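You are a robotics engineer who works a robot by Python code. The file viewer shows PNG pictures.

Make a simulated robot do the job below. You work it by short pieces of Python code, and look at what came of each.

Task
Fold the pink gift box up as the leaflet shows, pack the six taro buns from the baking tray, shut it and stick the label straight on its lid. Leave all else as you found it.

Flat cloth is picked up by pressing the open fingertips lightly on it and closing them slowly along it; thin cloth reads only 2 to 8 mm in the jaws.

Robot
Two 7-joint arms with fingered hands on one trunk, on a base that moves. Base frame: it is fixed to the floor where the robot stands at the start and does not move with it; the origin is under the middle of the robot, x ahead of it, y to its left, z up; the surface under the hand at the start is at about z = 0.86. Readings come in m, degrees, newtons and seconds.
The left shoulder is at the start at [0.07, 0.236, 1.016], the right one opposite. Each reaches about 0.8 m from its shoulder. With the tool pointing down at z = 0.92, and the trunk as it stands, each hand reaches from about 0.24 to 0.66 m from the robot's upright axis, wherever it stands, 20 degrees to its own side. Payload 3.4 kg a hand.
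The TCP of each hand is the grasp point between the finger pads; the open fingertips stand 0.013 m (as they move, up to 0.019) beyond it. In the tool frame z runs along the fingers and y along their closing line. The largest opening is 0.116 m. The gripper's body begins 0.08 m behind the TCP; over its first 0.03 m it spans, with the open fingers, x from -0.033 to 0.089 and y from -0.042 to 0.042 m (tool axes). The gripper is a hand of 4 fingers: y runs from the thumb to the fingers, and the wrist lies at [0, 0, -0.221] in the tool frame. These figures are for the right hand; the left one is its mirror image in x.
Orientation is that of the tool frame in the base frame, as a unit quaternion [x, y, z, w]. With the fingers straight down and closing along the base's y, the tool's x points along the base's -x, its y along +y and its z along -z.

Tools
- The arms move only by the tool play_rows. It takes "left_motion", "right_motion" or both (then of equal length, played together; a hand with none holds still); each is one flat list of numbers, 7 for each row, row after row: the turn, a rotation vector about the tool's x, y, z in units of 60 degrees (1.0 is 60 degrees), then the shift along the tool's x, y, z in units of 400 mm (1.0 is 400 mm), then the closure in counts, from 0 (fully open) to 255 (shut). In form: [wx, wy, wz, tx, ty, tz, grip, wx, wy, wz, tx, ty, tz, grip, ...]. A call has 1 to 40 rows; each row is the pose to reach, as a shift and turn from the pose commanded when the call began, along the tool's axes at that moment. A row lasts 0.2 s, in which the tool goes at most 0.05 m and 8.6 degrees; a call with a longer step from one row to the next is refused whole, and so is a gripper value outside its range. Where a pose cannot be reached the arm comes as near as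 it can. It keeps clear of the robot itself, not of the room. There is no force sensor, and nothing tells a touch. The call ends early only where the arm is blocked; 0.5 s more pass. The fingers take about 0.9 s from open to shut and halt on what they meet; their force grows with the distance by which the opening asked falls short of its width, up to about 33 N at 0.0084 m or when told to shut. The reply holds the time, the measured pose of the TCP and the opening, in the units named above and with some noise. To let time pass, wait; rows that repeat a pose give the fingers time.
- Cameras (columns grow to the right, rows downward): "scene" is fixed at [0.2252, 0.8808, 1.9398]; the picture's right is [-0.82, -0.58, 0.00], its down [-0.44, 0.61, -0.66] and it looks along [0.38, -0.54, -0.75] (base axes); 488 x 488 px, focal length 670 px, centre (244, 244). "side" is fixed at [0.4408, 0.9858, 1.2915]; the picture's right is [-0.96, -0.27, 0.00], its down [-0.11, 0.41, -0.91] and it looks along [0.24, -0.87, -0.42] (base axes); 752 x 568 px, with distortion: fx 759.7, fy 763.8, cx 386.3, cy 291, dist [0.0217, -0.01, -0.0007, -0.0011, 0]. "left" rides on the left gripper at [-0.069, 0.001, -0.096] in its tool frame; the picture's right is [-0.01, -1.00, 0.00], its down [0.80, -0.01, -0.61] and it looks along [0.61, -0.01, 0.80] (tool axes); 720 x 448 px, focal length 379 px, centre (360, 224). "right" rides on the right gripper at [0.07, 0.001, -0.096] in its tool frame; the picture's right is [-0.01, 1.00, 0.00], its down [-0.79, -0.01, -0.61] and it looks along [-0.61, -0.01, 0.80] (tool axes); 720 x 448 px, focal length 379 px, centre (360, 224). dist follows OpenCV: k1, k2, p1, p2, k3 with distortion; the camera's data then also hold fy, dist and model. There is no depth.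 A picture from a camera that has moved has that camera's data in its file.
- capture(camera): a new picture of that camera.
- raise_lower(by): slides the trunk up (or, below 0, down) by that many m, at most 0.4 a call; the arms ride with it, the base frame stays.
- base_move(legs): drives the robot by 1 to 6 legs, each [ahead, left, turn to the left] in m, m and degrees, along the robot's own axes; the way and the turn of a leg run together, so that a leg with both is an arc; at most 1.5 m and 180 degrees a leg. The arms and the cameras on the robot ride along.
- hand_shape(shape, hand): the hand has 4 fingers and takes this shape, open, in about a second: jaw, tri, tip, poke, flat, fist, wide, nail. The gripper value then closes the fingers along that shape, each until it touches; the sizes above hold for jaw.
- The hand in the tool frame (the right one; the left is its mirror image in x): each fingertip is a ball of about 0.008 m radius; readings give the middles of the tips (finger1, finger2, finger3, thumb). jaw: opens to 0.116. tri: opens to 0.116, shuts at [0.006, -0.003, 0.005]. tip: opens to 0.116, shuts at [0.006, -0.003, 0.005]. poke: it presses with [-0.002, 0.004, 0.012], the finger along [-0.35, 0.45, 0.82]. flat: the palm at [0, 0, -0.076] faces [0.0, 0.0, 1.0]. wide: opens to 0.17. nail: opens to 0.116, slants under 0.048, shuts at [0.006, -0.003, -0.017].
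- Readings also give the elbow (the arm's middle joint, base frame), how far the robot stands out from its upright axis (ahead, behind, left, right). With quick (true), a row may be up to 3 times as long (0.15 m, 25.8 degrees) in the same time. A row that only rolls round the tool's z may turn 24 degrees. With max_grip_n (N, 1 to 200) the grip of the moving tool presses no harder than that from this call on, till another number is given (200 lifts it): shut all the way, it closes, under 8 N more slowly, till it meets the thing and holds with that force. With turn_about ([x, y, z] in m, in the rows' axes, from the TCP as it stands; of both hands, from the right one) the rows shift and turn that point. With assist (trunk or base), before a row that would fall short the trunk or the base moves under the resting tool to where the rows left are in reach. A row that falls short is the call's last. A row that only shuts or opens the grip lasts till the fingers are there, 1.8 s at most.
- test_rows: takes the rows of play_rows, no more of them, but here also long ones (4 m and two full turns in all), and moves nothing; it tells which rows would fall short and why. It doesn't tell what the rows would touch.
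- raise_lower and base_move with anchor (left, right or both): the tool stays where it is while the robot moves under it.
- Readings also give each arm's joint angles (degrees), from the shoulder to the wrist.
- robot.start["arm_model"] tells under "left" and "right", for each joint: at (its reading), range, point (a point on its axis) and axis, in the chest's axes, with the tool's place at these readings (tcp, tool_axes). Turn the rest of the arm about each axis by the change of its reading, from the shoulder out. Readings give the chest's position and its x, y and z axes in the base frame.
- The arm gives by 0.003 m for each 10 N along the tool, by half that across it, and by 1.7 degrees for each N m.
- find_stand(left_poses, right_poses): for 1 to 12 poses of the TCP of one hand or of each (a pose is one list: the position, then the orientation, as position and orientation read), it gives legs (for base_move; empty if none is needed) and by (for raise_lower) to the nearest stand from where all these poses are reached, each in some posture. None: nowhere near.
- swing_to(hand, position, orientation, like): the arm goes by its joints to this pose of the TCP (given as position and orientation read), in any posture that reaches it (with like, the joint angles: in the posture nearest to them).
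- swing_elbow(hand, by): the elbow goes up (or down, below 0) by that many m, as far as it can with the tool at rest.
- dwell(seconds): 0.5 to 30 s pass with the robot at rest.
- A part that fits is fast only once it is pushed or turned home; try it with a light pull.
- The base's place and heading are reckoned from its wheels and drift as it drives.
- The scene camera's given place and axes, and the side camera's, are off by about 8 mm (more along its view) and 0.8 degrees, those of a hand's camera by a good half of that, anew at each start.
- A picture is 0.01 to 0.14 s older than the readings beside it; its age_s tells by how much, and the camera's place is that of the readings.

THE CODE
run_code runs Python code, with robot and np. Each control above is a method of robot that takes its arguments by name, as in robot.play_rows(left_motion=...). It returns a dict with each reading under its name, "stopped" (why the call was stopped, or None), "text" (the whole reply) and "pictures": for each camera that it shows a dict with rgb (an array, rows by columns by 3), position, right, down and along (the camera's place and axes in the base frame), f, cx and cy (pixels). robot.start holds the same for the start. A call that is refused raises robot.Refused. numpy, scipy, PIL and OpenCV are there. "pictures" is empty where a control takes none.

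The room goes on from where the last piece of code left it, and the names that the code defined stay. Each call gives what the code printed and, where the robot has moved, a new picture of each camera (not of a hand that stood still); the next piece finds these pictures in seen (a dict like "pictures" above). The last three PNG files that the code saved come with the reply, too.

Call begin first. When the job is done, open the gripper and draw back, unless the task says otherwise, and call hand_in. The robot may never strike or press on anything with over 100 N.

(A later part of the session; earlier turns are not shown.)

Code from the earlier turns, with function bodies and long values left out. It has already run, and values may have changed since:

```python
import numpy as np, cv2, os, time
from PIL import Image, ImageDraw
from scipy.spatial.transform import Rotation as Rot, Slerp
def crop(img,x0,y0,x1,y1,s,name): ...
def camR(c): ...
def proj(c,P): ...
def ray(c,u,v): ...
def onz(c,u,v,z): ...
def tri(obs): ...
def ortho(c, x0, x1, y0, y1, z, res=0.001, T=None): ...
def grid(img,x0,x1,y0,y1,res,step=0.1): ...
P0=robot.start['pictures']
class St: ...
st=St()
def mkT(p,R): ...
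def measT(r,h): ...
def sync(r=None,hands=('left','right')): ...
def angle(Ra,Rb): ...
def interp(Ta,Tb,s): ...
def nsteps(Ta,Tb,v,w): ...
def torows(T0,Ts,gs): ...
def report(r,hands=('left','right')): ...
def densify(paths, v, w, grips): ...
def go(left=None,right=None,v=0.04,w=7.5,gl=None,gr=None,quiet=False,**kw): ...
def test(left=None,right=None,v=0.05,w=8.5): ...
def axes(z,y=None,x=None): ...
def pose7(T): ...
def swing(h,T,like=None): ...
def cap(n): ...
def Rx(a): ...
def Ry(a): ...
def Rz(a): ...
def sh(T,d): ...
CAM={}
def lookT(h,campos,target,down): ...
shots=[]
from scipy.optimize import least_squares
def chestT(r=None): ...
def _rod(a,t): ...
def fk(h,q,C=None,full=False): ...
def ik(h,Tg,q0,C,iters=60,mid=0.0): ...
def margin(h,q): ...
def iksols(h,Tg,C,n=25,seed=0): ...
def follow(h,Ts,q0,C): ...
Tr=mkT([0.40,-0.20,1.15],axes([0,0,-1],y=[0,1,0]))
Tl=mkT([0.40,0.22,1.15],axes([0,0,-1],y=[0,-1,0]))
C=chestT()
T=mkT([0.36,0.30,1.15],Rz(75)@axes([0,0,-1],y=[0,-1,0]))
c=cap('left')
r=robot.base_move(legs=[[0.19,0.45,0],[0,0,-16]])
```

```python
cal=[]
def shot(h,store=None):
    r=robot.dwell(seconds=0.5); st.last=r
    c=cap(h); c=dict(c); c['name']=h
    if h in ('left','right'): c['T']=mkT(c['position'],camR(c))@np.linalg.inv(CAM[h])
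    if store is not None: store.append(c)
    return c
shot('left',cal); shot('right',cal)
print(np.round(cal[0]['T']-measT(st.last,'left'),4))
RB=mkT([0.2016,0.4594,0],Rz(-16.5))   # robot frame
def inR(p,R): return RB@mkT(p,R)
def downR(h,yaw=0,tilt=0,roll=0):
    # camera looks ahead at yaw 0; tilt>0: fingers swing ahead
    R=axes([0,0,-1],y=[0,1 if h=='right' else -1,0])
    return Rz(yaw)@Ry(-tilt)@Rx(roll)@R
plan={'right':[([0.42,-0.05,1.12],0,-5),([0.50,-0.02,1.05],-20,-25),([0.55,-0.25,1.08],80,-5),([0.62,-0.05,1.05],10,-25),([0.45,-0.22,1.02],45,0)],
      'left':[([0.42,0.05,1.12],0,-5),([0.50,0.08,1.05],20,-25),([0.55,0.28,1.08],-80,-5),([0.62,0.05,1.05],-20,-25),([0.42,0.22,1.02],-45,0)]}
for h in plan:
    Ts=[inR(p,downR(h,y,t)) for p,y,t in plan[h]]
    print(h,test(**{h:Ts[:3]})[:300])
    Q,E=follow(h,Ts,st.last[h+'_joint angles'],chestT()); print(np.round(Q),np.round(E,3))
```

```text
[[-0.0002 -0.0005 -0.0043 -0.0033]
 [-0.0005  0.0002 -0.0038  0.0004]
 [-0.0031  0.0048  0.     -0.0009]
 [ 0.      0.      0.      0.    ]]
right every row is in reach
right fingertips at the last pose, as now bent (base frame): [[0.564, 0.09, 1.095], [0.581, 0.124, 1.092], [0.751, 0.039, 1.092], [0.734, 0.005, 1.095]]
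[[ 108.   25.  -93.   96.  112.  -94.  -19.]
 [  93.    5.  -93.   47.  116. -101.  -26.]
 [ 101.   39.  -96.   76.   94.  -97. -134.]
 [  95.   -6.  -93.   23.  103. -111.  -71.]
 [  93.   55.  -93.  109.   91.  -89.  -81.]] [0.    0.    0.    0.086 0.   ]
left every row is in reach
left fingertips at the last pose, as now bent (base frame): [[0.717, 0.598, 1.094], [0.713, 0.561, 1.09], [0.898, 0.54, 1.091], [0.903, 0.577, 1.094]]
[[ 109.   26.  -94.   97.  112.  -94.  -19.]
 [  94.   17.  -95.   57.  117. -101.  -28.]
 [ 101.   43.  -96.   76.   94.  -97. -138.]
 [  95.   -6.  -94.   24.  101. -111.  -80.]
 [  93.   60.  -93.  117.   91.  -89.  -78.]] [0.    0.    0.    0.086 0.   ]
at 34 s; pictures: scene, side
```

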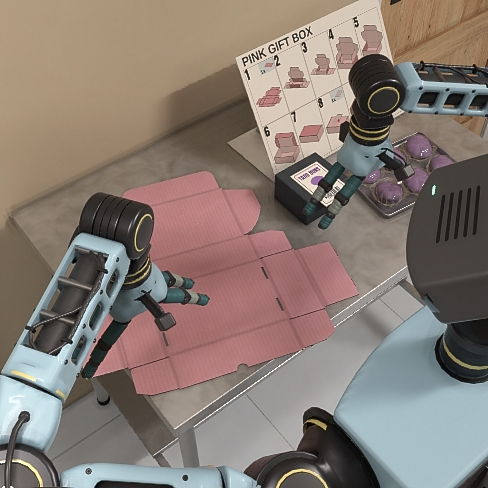

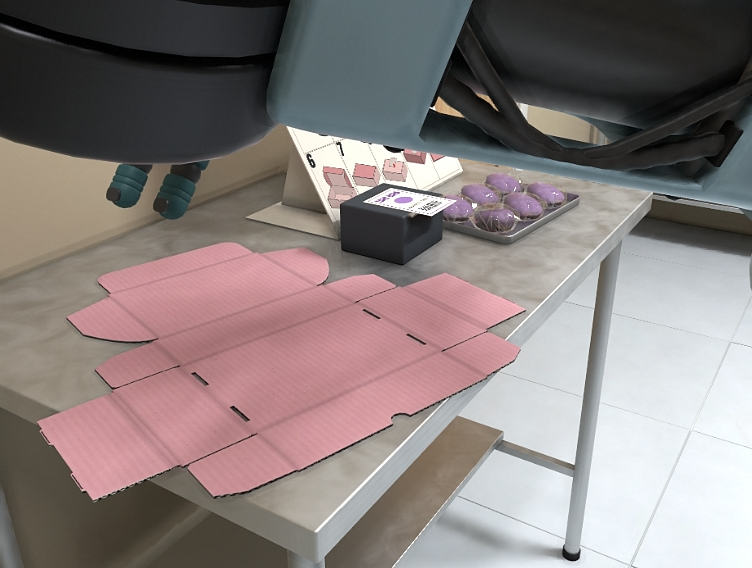

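```python
for i in range(3):
    for h in ('left','right'):
        c=shot(h); M=measT(st.last,h)
        X=np.linalg.inv(M)@mkT(c['position'],camR(c))
        print(h,c['position'],c['along'],M[:3,3],np.round(X[:3,3],4),np.round(np.degrees(Rot.from_matrix(CAM[h][:3,:3].T@X[:3,:3]).as_rotvec()),2))
```

```text
left [0.5783 0.5748 1.2443] [ 0.5812 -0.1676 -0.7963] [0.6464 0.5555 1.1505] [-0.071   0.0008 -0.0937] [ 0.13 -0.21 -0.07]
right [0.4613 0.1738 1.2478] [ 0.5769 -0.1778 -0.7972] [0.5248 0.1527 1.1495] [ 0.0669  0.0022 -0.0983] [0.15 0.01 0.03]
left [0.5783 0.5748 1.2443] [ 0.5812 -0.1676 -0.7963] [0.6464 0.5556 1.1505] [-0.0709  0.0009 -0.0937] [ 0.13 -0.21 -0.07]
right [0.4613 0.1738 1.2478] [ 0.5769 -0.1778 -0.7972] [0.5248 0.1527 1.1495] [ 0.0669  0.0022 -0.0983] [0.15 0.01 0.03]
left [0.5783 0.5748 1.2443] [ 0.5812 -0.1676 -0.7963] [0.6464 0.5555 1.1505] [-0.071   0.0008 -0.0937] [ 0.13 -0.21 -0.07]
right [0.4613 0.1738 1.2478] [ 0.5769 -0.1778 -0.7972] [0.5248 0.1527 1.1495] [ 0.0669  0.0022 -0.0983] [0.15 0.01 0.03]
at 37 s; pictures: scene, side
```

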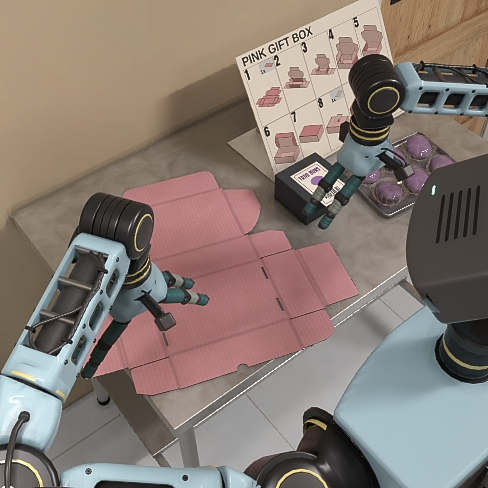

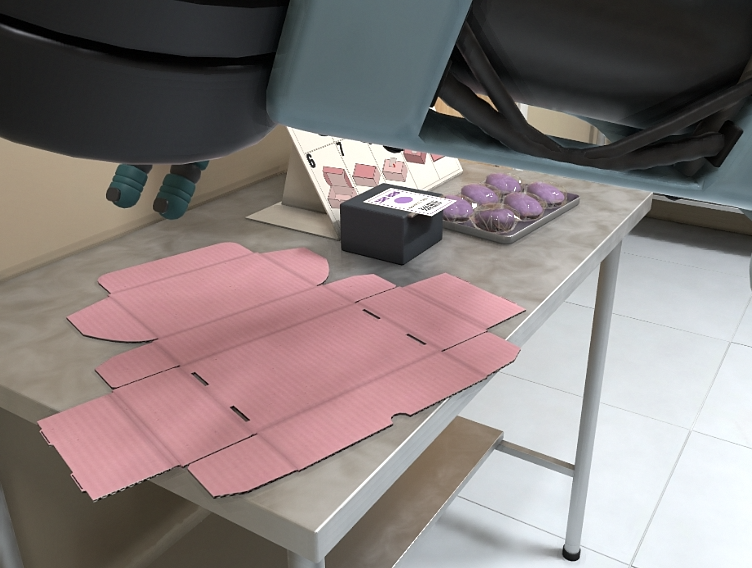

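```python
def shot(h,store=None,wait=True):
    if wait: st.last=robot.dwell(seconds=0.5)
    c=dict(cap(h)); c['name']=h
    if h in ('left','right'): c['M']=measT(st.last,h); c['cmd']=st.cmd[h].copy()
    c['G']=mkT(c['position'],camR(c))
    if store is not None: store.append(c)
    return c
cal=[]; shot('left',cal); shot('right',cal)
plan={'right':[([0.42,-0.05,1.12],0,-5),([0.48,-0.04,1.05],-20,-22),([0.55,-0.25,1.08],80,-5),([0.55,-0.08,1.05],10,-15),([0.45,-0.22,1.02],45,0),([0.42,-0.08,0.98],-10,-10)],
      'left':[([0.42,0.05,1.12],0,-5),([0.48,0.08,1.05],20,-22),([0.55,0.28,1.08],-80,-5),([0.55,0.08,1.05],-20,-15),([0.42,0.22,1.02],-45,0),([0.42,0.08,0.98],-10,-10)]}
park={'left':inR([0.40,0.33,1.15],downR('left',-20)),'right':inR([0.38,-0.30,1.15],downR('right',20))}
go(left=park['left'],right=park['right'])
for h in ('right','left'):
    for p,y,t in plan[h]:
        r=go(**{h:inR(p,downR(h,y,t))},quiet=True); shot(h,cal)
    go(**{h:park[h]})
def sheet(imgs,cols,name,s=0.5):
    ims=[cv2.resize(i,None,fx=s,fy=s,interpolation=cv2.INTER_AREA) if s!=1 else i for i in imgs]
    H=max(i.shape[0] for i in ims);W=max(i.shape[1] for i in ims);rows=(len(ims)+cols-1)//cols
    out=np.zeros((H*rows,W*cols,3),np.uint8)
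    for k,i in enumerate(ims): out[k//cols*H:k//cols*H+i.shape[0],k%cols*W:k%cols*W+i.shape[1]]=i
    Image.fromarray(out).save(name)
sheet([c['rgb'][::-1,::-1] for c in cal],4,'a.png')
for h in ('left','right'):
    X=[np.linalg.inv(c['M'])@c['G'] for c in cal if c['name']==h]; Y=[np.linalg.inv(c['cmd'])@c['G'] for c in cal if c['name']==h]
    print(h,np.mean([x[:3,3] for x in X],0),np.std([x[:3,3] for x in X],0),np.mean([x[:3,3] for x in Y],0),np.std([x[:3,3] for x in Y],0))
```

```text
left p [0.6776 0.661  1.1481] err mm [-1.3 -1.2 -1.9] deg 0.3 gap 0.1683 q [112.1, 75.4, -89.8, 113.6, 103.9, -107.2, -69.7]
right p [0.4797 0.066  1.1499] err mm [-1.   2.2 -0.1] deg 0.3 gap 0.1698 q [110.2, 74.2, -86.4, 119.4, 106.4, -107.1, -62.4]
right p [0.478  0.0614 1.1503] err mm [-2.7 -2.4  0.3] deg 0.2 gap 0.1698 q [110.0, 75.1, -86.2, 119.5, 106.2, -107.3, -63.1]
left p [0.6791 0.6622 1.1514] err mm [ 0.2 -0.   1.4] deg 0.1 gap 0.1683 q [108.5, 75.5, -86.0, 112.9, 103.4, -108.0, -70.2]
left [-0.06995595  0.00149201 -0.09431165] [0.00069059 0.00082293 0.00045259] [-0.07027859  0.00296336 -0.09335281] [0.00073349 0.00109401 0.00054023]
right [ 0.06892281  0.0016008  -0.09653962] [0.00142574 0.00090724 0.00103709] [ 0.06976527  0.00150021 -0.09672444] [0.00097726 0.00106671 0.00067561]
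at 81 s; pictures: scene, right, left, side, a.png
```

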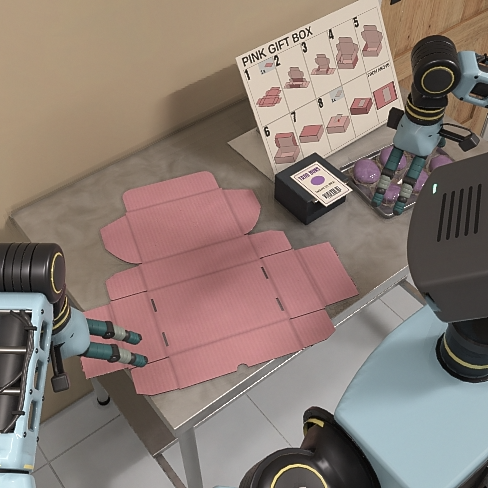

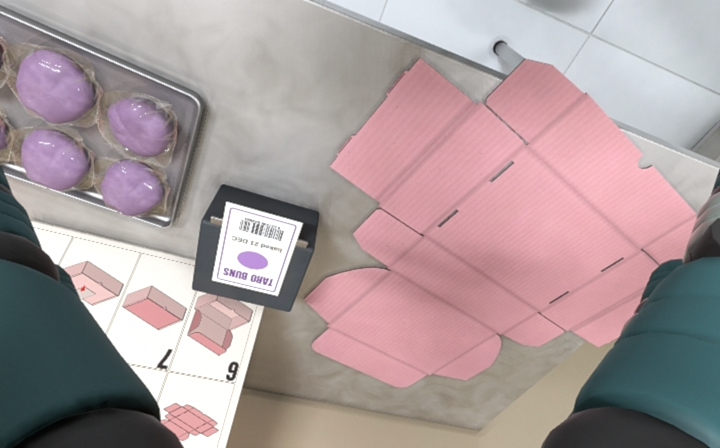

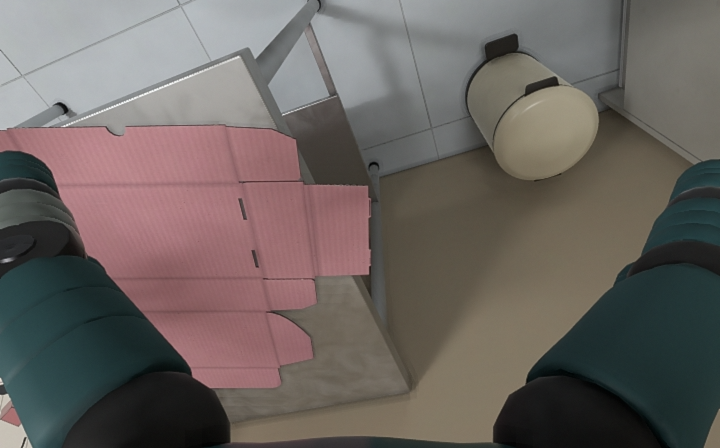

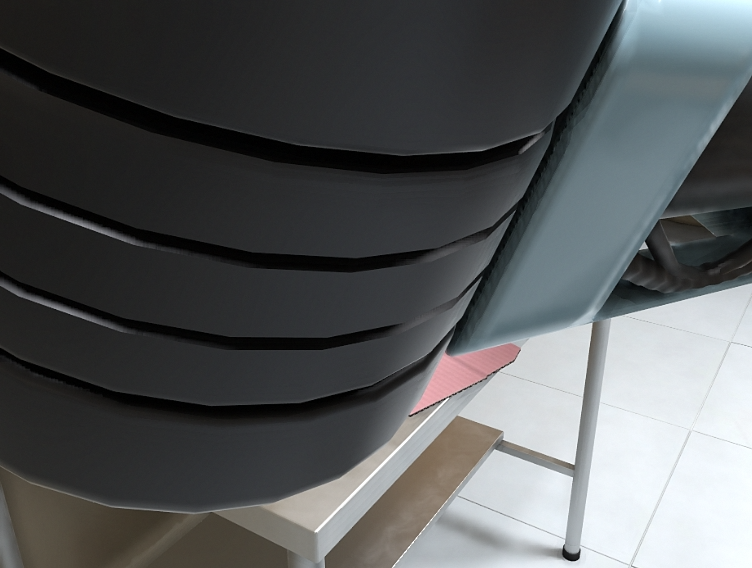

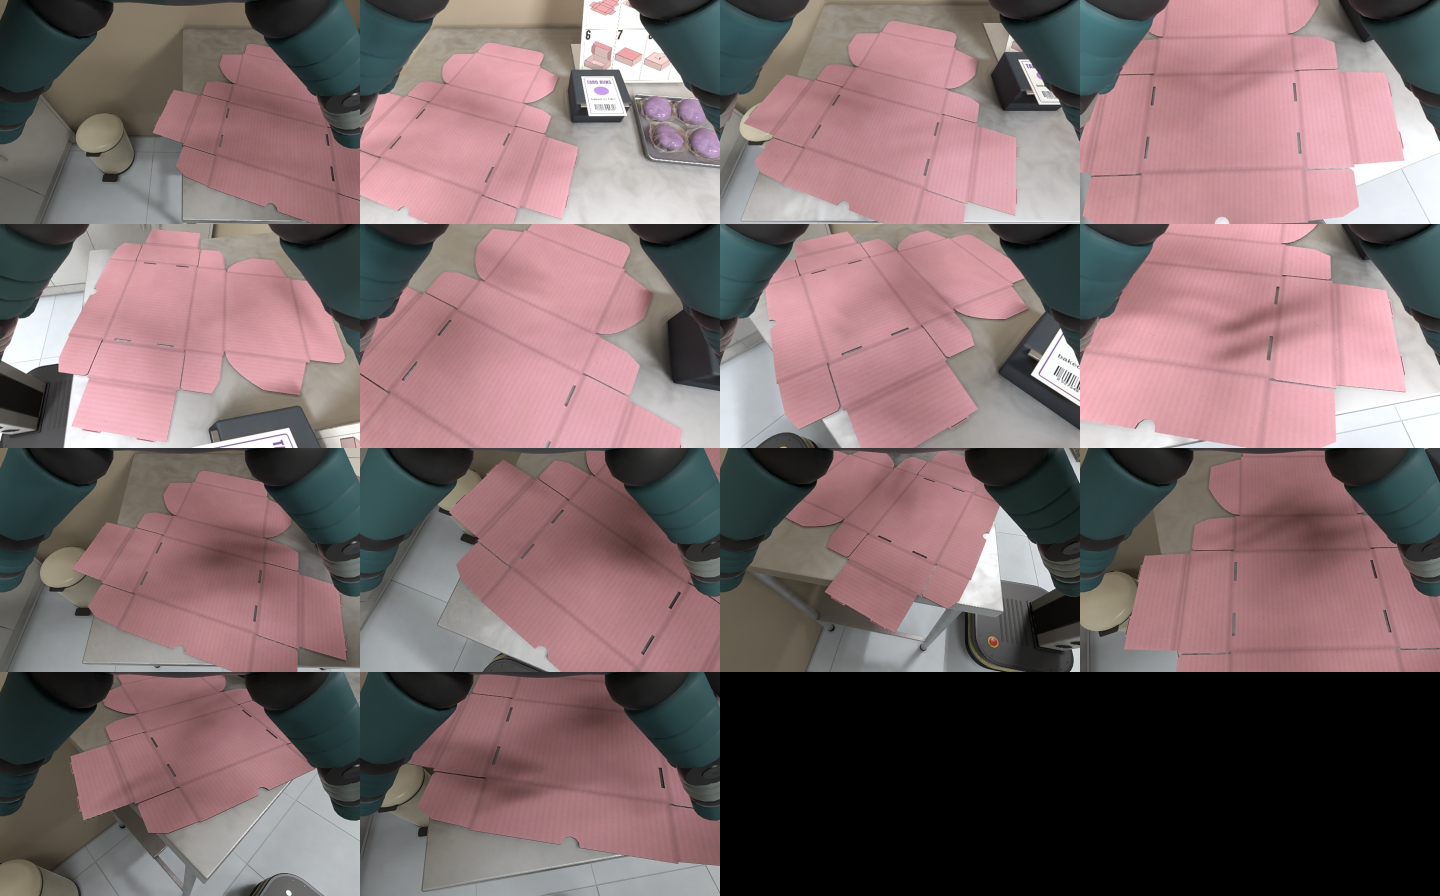

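```python
B0=mkT([0.72,0.30,0],Rz(-33))
X0,X1,Y0,Y1=-0.19,0.42,-0.31,0.31
im=ortho(cal[2],X0,X1,Y0,Y1,0.865,0.0005,B0)
grid(im,X0,X1,Y0,Y1,0.0005,0.05).save('a.png')
sheet([ortho(c,X0,X1,Y0,Y1,0.865,0.002,B0) for c in cal+[P0['scene'],P0['side']]],4,'b.png',1)
```

```text
at 81 s; pictures: a.png, b.png
```

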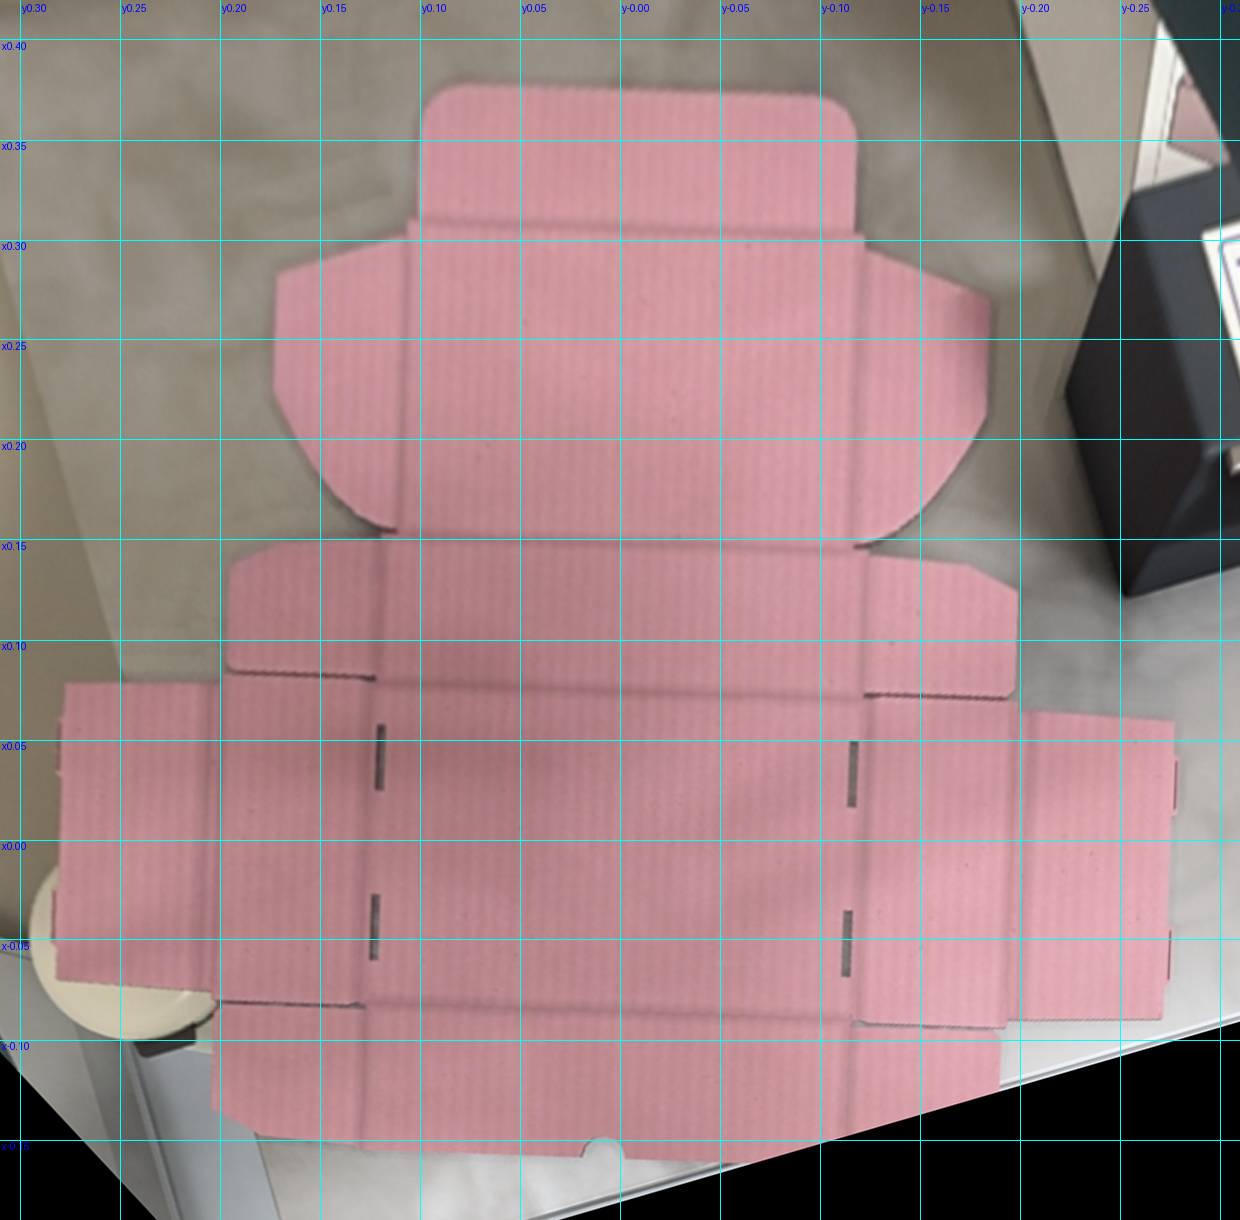

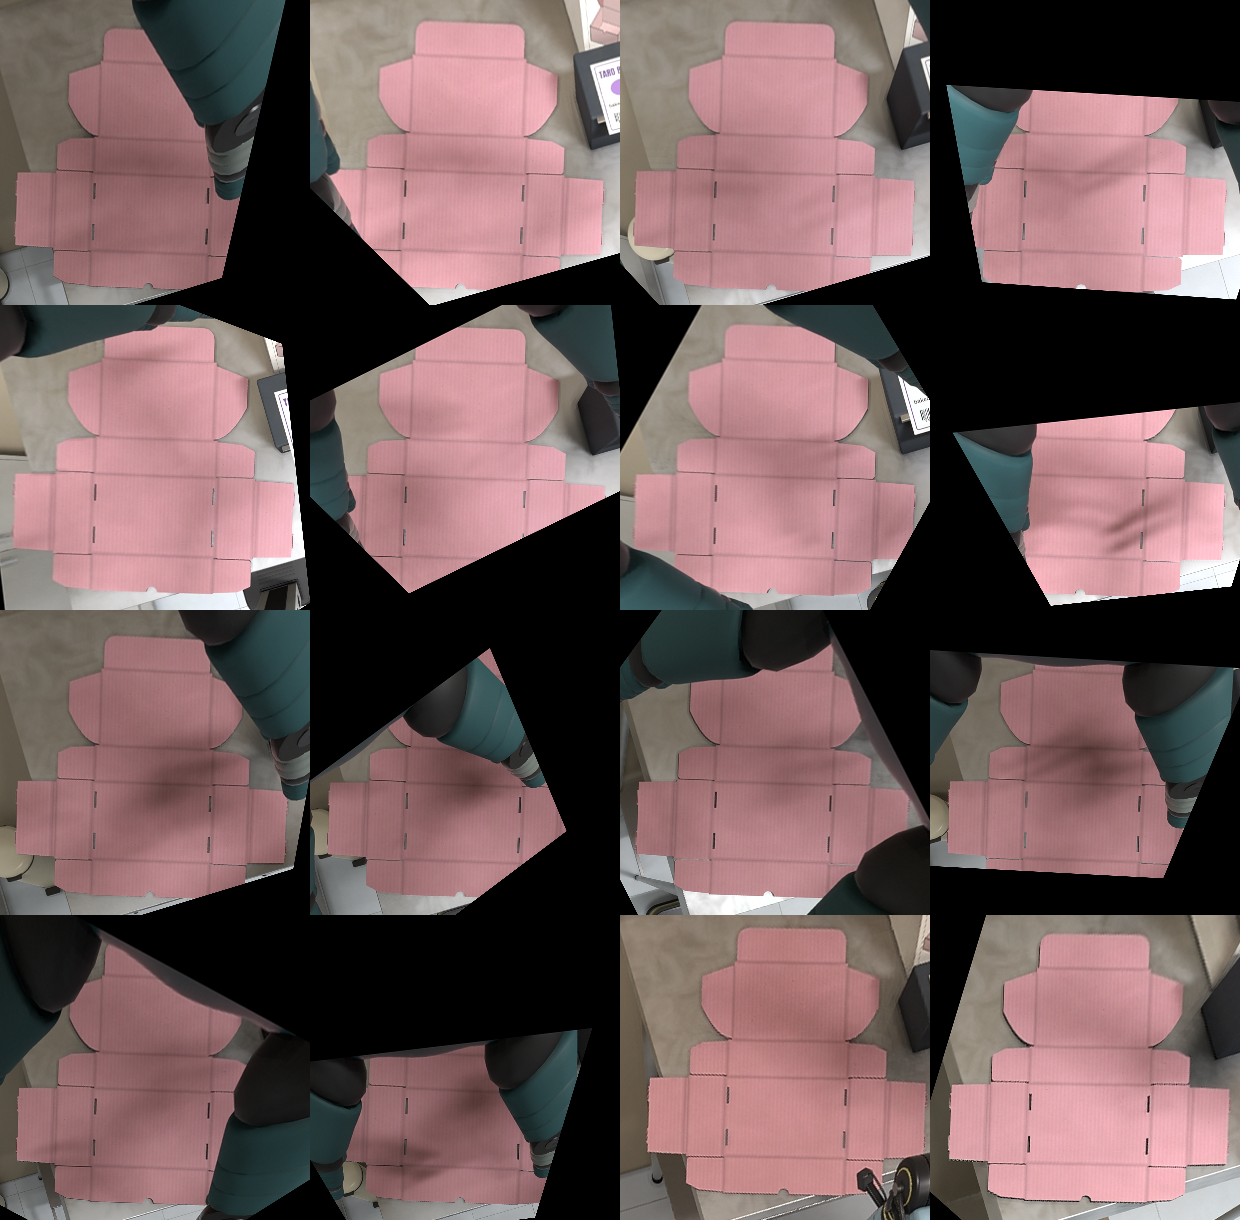

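```python
res=0.0005
feat=[(380,757),(375,927),(853,774),(847,943),(603,1145),(277,273),(990,298),(410,226),(863,242),(388,530),(864,547),(232,563),(1017,592),(228,674),(1015,697),(370,679),(870,695),(360,1006),(65,683),(57,979),(1174,723),(1162,1018),(212,996),(1005,1023),(435,97),(845,108),(212,1107)]
def red(im):
    f=im.astype(np.float32); return cv2.GaussianBlur(np.clip(f[...,0]-f[...,1],0,255),(0,0),1.2)
def px2B(c_,r_,z): return (B0@np.array([X1-r_*res,Y1-c_*res,z,1]))[:3]
ref=red(ortho(cal[2],X0,X1,Y0,Y1,0.865,res,B0))
fixed=[dict(P0['scene'],name='scene'),dict(P0['side'],name='side')]
for c in fixed: c['G']=mkT(c['position'],camR(c))
views=cal+fixed; obs=[]
for vi,c in enumerate(views):
    im=ortho(c,X0,X1,Y0,Y1,0.865,res,B0); I=cv2.copyMakeBorder(red(im),150,150,150,150,cv2.BORDER_CONSTANT,value=0); cand=[]
    for fi,(u,v) in enumerate(feat):
        hw=42 if fi<4 else 26; S_=75
        t=ref[v-hw:v+hw+1,u-hw:u+hw+1]
        w=I[150+v-hw-S_:150+v+hw+S_+1,150+u-hw-S_:150+u+hw+S_+1]
        m=cv2.matchTemplate(w,t,cv2.TM_CCOEFF_NORMED); _,mx,_,(a,b)=cv2.minMaxLoc(m)
        if mx>0.8 and 0<a<2*S_ and 0<b<2*S_:
            da=0.5*(m[b,a-1]-m[b,a+1])/(m[b,a-1]-2*m[b,a]+m[b,a+1]); db=0.5*(m[b-1,a]-m[b+1,a])/(m[b-1,a]-2*m[b,a]+m[b+1,a])
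            cand.append((fi,u,v,u+a+da-S_,v+b+db-S_))
    cand=np.array(cand)
    Hh,inl=cv2.estimateAffine2D(cand[:,1:3].copy(),cand[:,3:5].copy(),ransacReprojThreshold=5)
    cand=cand[inl.ravel()>0]; print(vi,c['name'],len(cand),end='; ')
    for fi,u,v,uu,vv in cand: obs.append((vi,int(fi),*proj(c,px2B(uu,vv,0.865))))
obs=np.array(obs)
def dT(x): return mkT(x[:3],Rot.from_rotvec(x[3:6]).as_matrix())
def withG(c,G):
    d=dict(c); d.update(position=G[:3,3],right=G[:3,0],down=G[:3,1],along=G[:3,2]); return d
names=['left','right','scene','side']; nf=len(feat); nv=len(cal)
def resid(x,src='G'):
    pts=np.c_[x[25:25+2*nf].reshape(-1,2),np.full(nf,x[24])]; e=x[25+2*nf:].reshape(-1,6); out=[]
    for vi,c in enumerate(views):
        k=names.index(c['name']); G=c['G']
        if vi<nv: G=G@dT(e[vi])
        G=G@dT(x[6*k:6*k+6]); o=obs[obs[:,0]==vi]
        out.append(((proj(withG(c,G),pts[o[:,1].astype(int)])-o[:,2:4])/0.6).ravel())
    out.append((e/np.array([.0007]*3+[.0015]*3)).ravel()); out.append(x[:12]/np.array(([.005]*3+[.01]*3)*2)); out.append(x[12:24]/0.05)
    return np.concatenate(out)
x0=np.r_[np.zeros(24),0.865,np.array([px2B(u,v,0)[:2] for u,v in feat]).ravel(),np.zeros(6*nv)]
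sol=least_squares(resid,x0,loss='soft_l1',x_scale=0.001); x=sol.x
print('\nrms',np.sqrt(np.mean(sol.fun[:2*len(obs)]**2))*0.6,'z',x[24])
cov=np.linalg.inv(sol.jac.T@sol.jac); sd=np.sqrt(np.diag(cov))
for k,nm in enumerate(names): print(nm,np.round(x[6*k:6*k+3]*1000,1),np.round(np.degrees(x[6*k+3:6*k+6]),2),'sd',np.round(sd[6*k:6*k+3]*1000,1))
print('sd z',sd[24]); e=x[25+2*nf:].reshape(-1,6); print(np.round(np.c_[e[:,:3]*1000,np.degrees(e[:,3:])],2))
```

```text
0 left 14; 1 right 20; 2 right 26; 3 right 15; 4 right 25; 5 right 15; 6 right 23; 7 right 8; 8 left 19; 9 left 9; 10 left 16; 11 left 12; 12 left 15; 13 left 7; 14 scene 25; 15 side 25; 
rms 0.17394988414744292 z 0.8618010591354404
left [ 1.4  2.3 -4.4] [ 0.42 -0.35 -0.43] sd [1.  1.2 2.3]
right [-1.2  1.7  9.4] [ 0.23  0.46 -0.31] sd [0.9 1.1 2.3]
scene [-1.8  4.5 -6.2] [-0.8  -0.6   0.33] sd [5.2 4.9 4.7]
side [-1.7 -0.4 -2.9] [-0.55 -0.13  0.12] sd [2.4 2.3 2.9]
sd z 0.001984347775118366
[[-0.18  0.33  0.29 -0.01  0.   -0.01]
 [-0.01 -0.64  0.    0.01  0.02 -0.14]
 [-0.85 -0.08  0.49  0.   -0.08  0.07]
 [ 0.45 -0.    0.64  0.03  0.02 -0.01]
 [ 0.31  0.31 -0.79 -0.01  0.03  0.05]
 [ 0.25  0.33 -0.18 -0.02  0.01 -0.06]
 [ 0.09  0.31 -0.2  -0.03  0.01  0.04]
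 [-0.62 -0.31  0.11  0.02 -0.03 -0.01]
 [-0.37 -0.24  0.36  0.06 -0.04  0.04]
 [ 0.53  0.16 -0.56 -0.03  0.02  0.09]
 [ 0.07 -0.3  -0.11  0.02  0.04 -0.05]
 [ 0.47 -0.03 -0.45  0.01  0.01  0.  ]
 [-0.    0.16 -0.14 -0.05  0.    0.01]
 [-0.4  -0.03  0.51  0.01 -0.04 -0.08]]
at 81 s; pictures: none, as the robot has not moved
```

```python
COR={nm:dT(x[6*k:6*k+6]) for k,nm in enumerate(names)}; ZB=x[24]; xsol=x.copy()
def fix(c,name=None):
    name=name or c['name']; G=mkT(c['position'],camR(c)) if 'G' not in c else c['G']
    d=withG(c,G@COR[name]); d['G']=G; d['name']=name; return d
pts=x[25:25+2*nf].reshape(-1,2); ctr=pts[:4].mean(0); d=(pts[0]+pts[1]-pts[2]-pts[3]); yaw=np.degrees(np.arctan2(d[1],d[0]))-90
print(ctr,yaw,np.linalg.norm(d)/2)
B=mkT([*ctr,0],Rz(yaw))
ims=[]
for vi in (2,3,4,5,6,7):
    c=withG(cal[vi],cal[vi]['G']@dT(e[vi])@COR['right']); im=ortho(c,X0,X1,Y0,Y1,ZB,res,B).astype(np.float32); ims.append(im)
st_=np.array(ims); w=((st_[...,0]>st_[...,1]-3)&(st_.sum(-1)>150)).astype(np.float32)[...,None]
avg=((st_*w).sum(0)/np.maximum(w.sum(0),1)).astype(np.uint8)
Image.fromarray(avg).save('a.png')
g=avg[...,1].astype(float)
def prof_u(v0,v1):
    p=g[:,int((Y1-v1)/res):int((Y1-v0)/res)].mean(1); return X1-np.arange(len(p))*res,p
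def prof_v(u0,u1):
    p=g[int((X1-u1)/res):int((X1-u0)/res)].mean(0); return Y1-np.arange(len(p))*res,p
from scipy.signal import find_peaks
from scipy.ndimage import gaussian_filter1d as gf
rr=avg[...,0].astype(float)-avg[...,1]
for nm,(s,p) in dict(u=prof_u(0.03,0.09),v_base=prof_v(-0.02,0.02),v_front=prof_v(-0.14,-0.095),v_back=prof_v(0.095,0.135),v_lid=prof_v(0.22,0.27)).items():
    d=gf(p,20)-gf(p,3); i,_=find_peaks(d,height=2.5); print(nm,np.round(s[i],4))
def edges(axis,a0,a1):
    if axis=='u': p=rr[:,int((Y1-a1)/res):int((Y1-a0)/res)].mean(1); s=X1-np.arange(len(p))*res
    else: p=rr[int((X1-a1)/res):int((X1-a0)/res)].mean(0); s=Y1-np.arange(len(p))*res
    m=p>30; i=np.where(m[1:]!=m[:-1])[0]; return np.round(s[i]-res/2,4)
for a in [('u',0.03,0.06),('u',-0.001,0.001),('u',-0.16,-0.15),('u',-0.196,-0.194),('u',-0.212,-0.21),('u',-0.272,-0.27),('u',-0.119,-0.117),('u',-0.176,-0.174),('u',-0.1305,-0.1295),('v',-0.01,0.01),('v',0.035,0.05),('v',-0.12,-0.1),('v',0.1,0.12),('v',0.24,0.26),('v',0.33,0.35),('v',0.309,0.31),('v',0.18,0.181),('v',0.2,0.201)]: print(a,edges(*a))
```

```text
[0.71959843 0.30438797] -34.65716223903029 0.2333861718433348
u [ 0.3755  0.3625  0.3055  0.151   0.079  -0.0795 -0.148 ]
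v_base [ 0.277   0.2295  0.203   0.196   0.123  -0.123  -0.1955 -0.2025 -0.26
 -0.2685]
v_front [ 0.3025  0.12   -0.12   -0.1985 -0.2285 -0.236  -0.2585 -0.2645 -0.2775]
v_back [ 0.2635  0.243   0.197   0.12   -0.1195 -0.1965 -0.248  -0.28  ]
v_lid [ 0.266   0.178   0.112  -0.1115 -0.1705 -0.1765 -0.2255 -0.2645 -0.2725
 -0.279  -0.291 ]
('u', 0.03, 0.06) [ 0.3733 -0.1518]
('u', -0.001, 0.001) [ 0.3733 -0.1413]
('u', -0.16, -0.15) [ 0.2848  0.1827  0.1472 -0.0808 -0.0823 -0.1473]
('u', -0.196, -0.194) [ 0.0802 -0.0803]
('u', -0.212, -0.21) [ 0.0757 -0.0758]
('u', -0.272, -0.27) [ 0.0732 -0.0733]
('u', -0.119, -0.117) [ 0.2978  0.1547  0.1522  0.0572  0.0262 -0.0258 -0.0578 -0.1518]
('u', -0.176, -0.174) [ 0.2762  0.2177  0.1437 -0.0808 -0.0823 -0.1438]
('u', -0.1305, -0.1295) [ 0.2938  0.1597  0.1492 -0.0808 -0.0823 -0.1493]
('v', -0.01, 0.01) [ 0.2742 -0.2738]
('v', 0.035, 0.05) [ 0.2768  0.1188  0.1152 -0.1142 -0.1188 -0.2762]
('v', -0.12, -0.1) [ 0.1948 -0.1942]
('v', 0.1, 0.12) [ 0.1948 -0.1948]
('v', 0.24, 0.26) [ 0.1762 -0.1752]
('v', 0.33, 0.35) [ 0.1077 -0.1072]
('v', 0.309, 0.31) [ 0.1077 -0.1077]
('v', 0.18, 0.181) [ 0.1528 -0.1528]
('v', 0.2, 0.201) [ 0.1662 -0.1663]
at 81 s; pictures: a.png
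```

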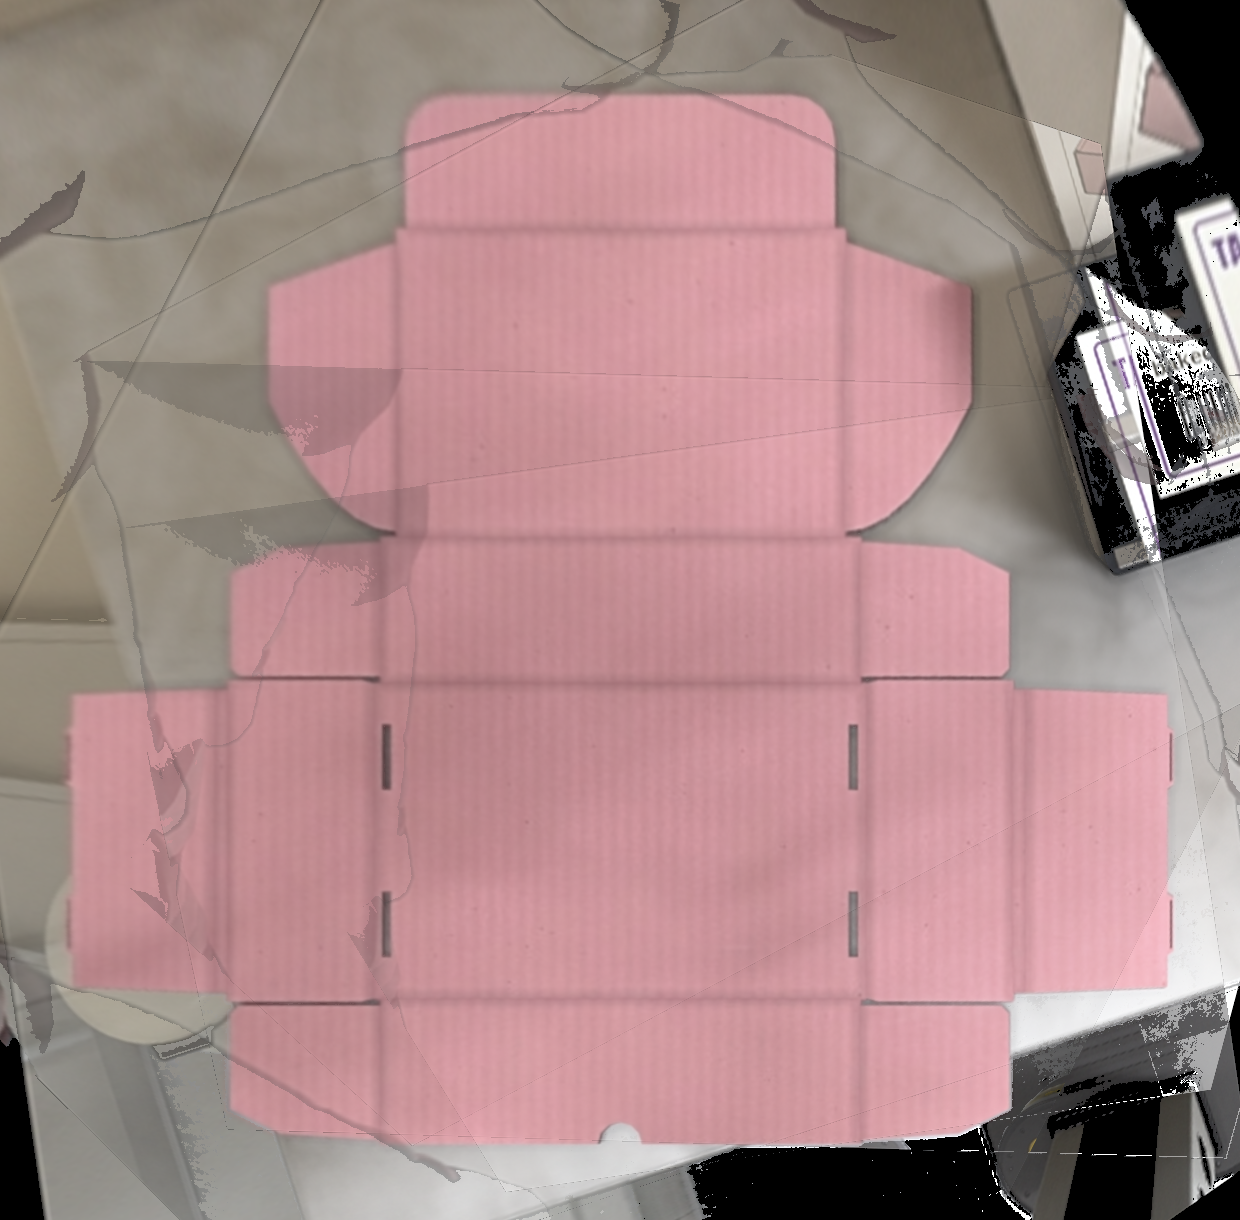

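```python
for h in ('left','right'):
    X=[np.linalg.inv(c['M'])@c['G'] for c in cal if c['name']==h]
    CAM[h]=mkT(np.mean([x[:3,3] for x in X],0),Rot.from_matrix([x[:3,:3] for x in X]).mean().as_matrix())@COR[h]
Tr=inR([0.42,-0.08,1.08],downR('right',0))
cp=(RB@np.array([0.42,0.24,1.17,1]))[:3]
Tl=lookT('left',cp,Tr[:3,3]+[0,0,0.08],[0,0,1])
print(test(left=Tl,right=Tr)[:200])
go(left=Tl,right=Tr)
handpics={}
def toolview(c,T,plane,res=0.0007):
    # rectified on the tool's plane: horizontal = x or y, vertical = z
    a=np.arange(-0.13,0.13,res); z=np.arange(-0.27,0.04,res); Z,A=np.meshgrid(z,a,indexing='ij')
    P=np.stack([A,0*A,Z],-1) if plane=='x' else np.stack([0*A,A,Z],-1)
    uv=proj(c,P@T[:3,:3].T+T[:3,3]).astype(np.float32)
    im=Image.fromarray(cv2.remap(c['rgb'],uv[...,0]-.5,uv[...,1]-.5,cv2.INTER_CUBIC)); d=ImageDraw.Draw(im)
    for k in np.arange(-0.25,0.04,0.05): d.line([(0,(k+0.27)/res),(400,(k+0.27)/res)],fill=(255,255,0))
    for k in np.arange(-0.1,0.13,0.05): d.line([((k+0.13)/res,0),((k+0.13)/res,500)],fill=(255,255,0))
    return np.array(im)
def setshape(h,s):
    r=robot.hand_shape(shape=s,hand=h); st.last=r; st.grip[h]=0; return r
def grip(h,g,n=1,**kw):
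    r=robot.play_rows(**{h+'_motion':[0,0,0,0,0,0,float(g)]*n},**kw); st.last=r; st.grip[h]=g; return r
outs=[]
for plane,yaw in (('x',0),('y',90)):
    T=inR([0.42,-0.08,1.08],downR('right',yaw)); go(right=T,quiet=True)
    for s,g in (('jaw',0),('jaw',255),('poke',0),('flat',0),('tip',255),('nail',255)):
        setshape('right',s)
        if g: grip('right',g)
        c=fix(shot('left')); handpics[(plane,s,g)]=(c,T,st.last['right_fingertips']); outs.append(toolview(c,T,plane))
        if plane=='x': print(s,g,st.last['right_fingertips'],st.last['right_finger_gap'])
sheet([outs[i] for i in (0,1,2,6,7,8)],3,'a.png',1); sheet([outs[i] for i in (3,4,5,9,10,11)],3,'b.png',1)
```

```text
every row is in reach
left fingertips at the last pose, as now bent (base frame): [[0.554, 0.5, 1.154], [0.547, 0.477, 1.184], [0.725, 0.424, 1.187], [0.734, 0.446, 1.157]]
right fingertips at the las
left p [0.6379 0.4553 1.1621] err mm [-0.2  1.9 -1.1] deg 0.2 gap 0.1683 q [95.6, 71.1, -84.9, 115.9, 133.6, -62.2, -141.7]
right p [0.58   0.2623 1.0795] err mm [-1.6 -1.1 -0.5] deg 0.3 gap 0.1698 q [103.0, 33.7, -93.2, 108.0, 101.3, -90.6, -16.0]
jaw 0 [[0.0193, 0.066, 0.0044], [-0.0186, 0.0658, 0.0043], [-0.0183, -0.0657, 0.0037], [0.019, -0.0653, 0.005]] 0.1153
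jaw 255 [[0.0195, 0.0071, 0.0039], [-0.0197, 0.0053, 0.0034], [-0.0194, -0.0053, 0.0034], [0.0189, -0.0019, 0.0035]] 0.0003
poke 0 [[0.019, 0.0131, -0.0207], [-0.0192, 0.0132, -0.0203], [-0.0183, -0.0125, -0.0212], [0.0011, 0.0, 0.0055]] 0.0003
flat 0 [[0.0188, 0.0184, 0.0146], [-0.019, 0.0106, 0.0136], [-0.0195, -0.0108, 0.0128], [0.008, 0.0177, 0.0029]] 0.0003
tip 255 [[0.0196, 0.0068, 0.005], [-0.0186, 0.0044, 0.004], [-0.0189, -0.0035, 0.0037], [0.0174, -0.0023, 0.0037]] 0.0
nail 255 [[0.0187, 0.0047, -0.0175], [-0.0189, 0.005, -0.0197], [-0.0188, -0.0047, -0.0187], [0.0193, -0.0043, -0.0191]] 0.0
at 135 s; pictures: scene, right, left, side, a.png, b.png
```

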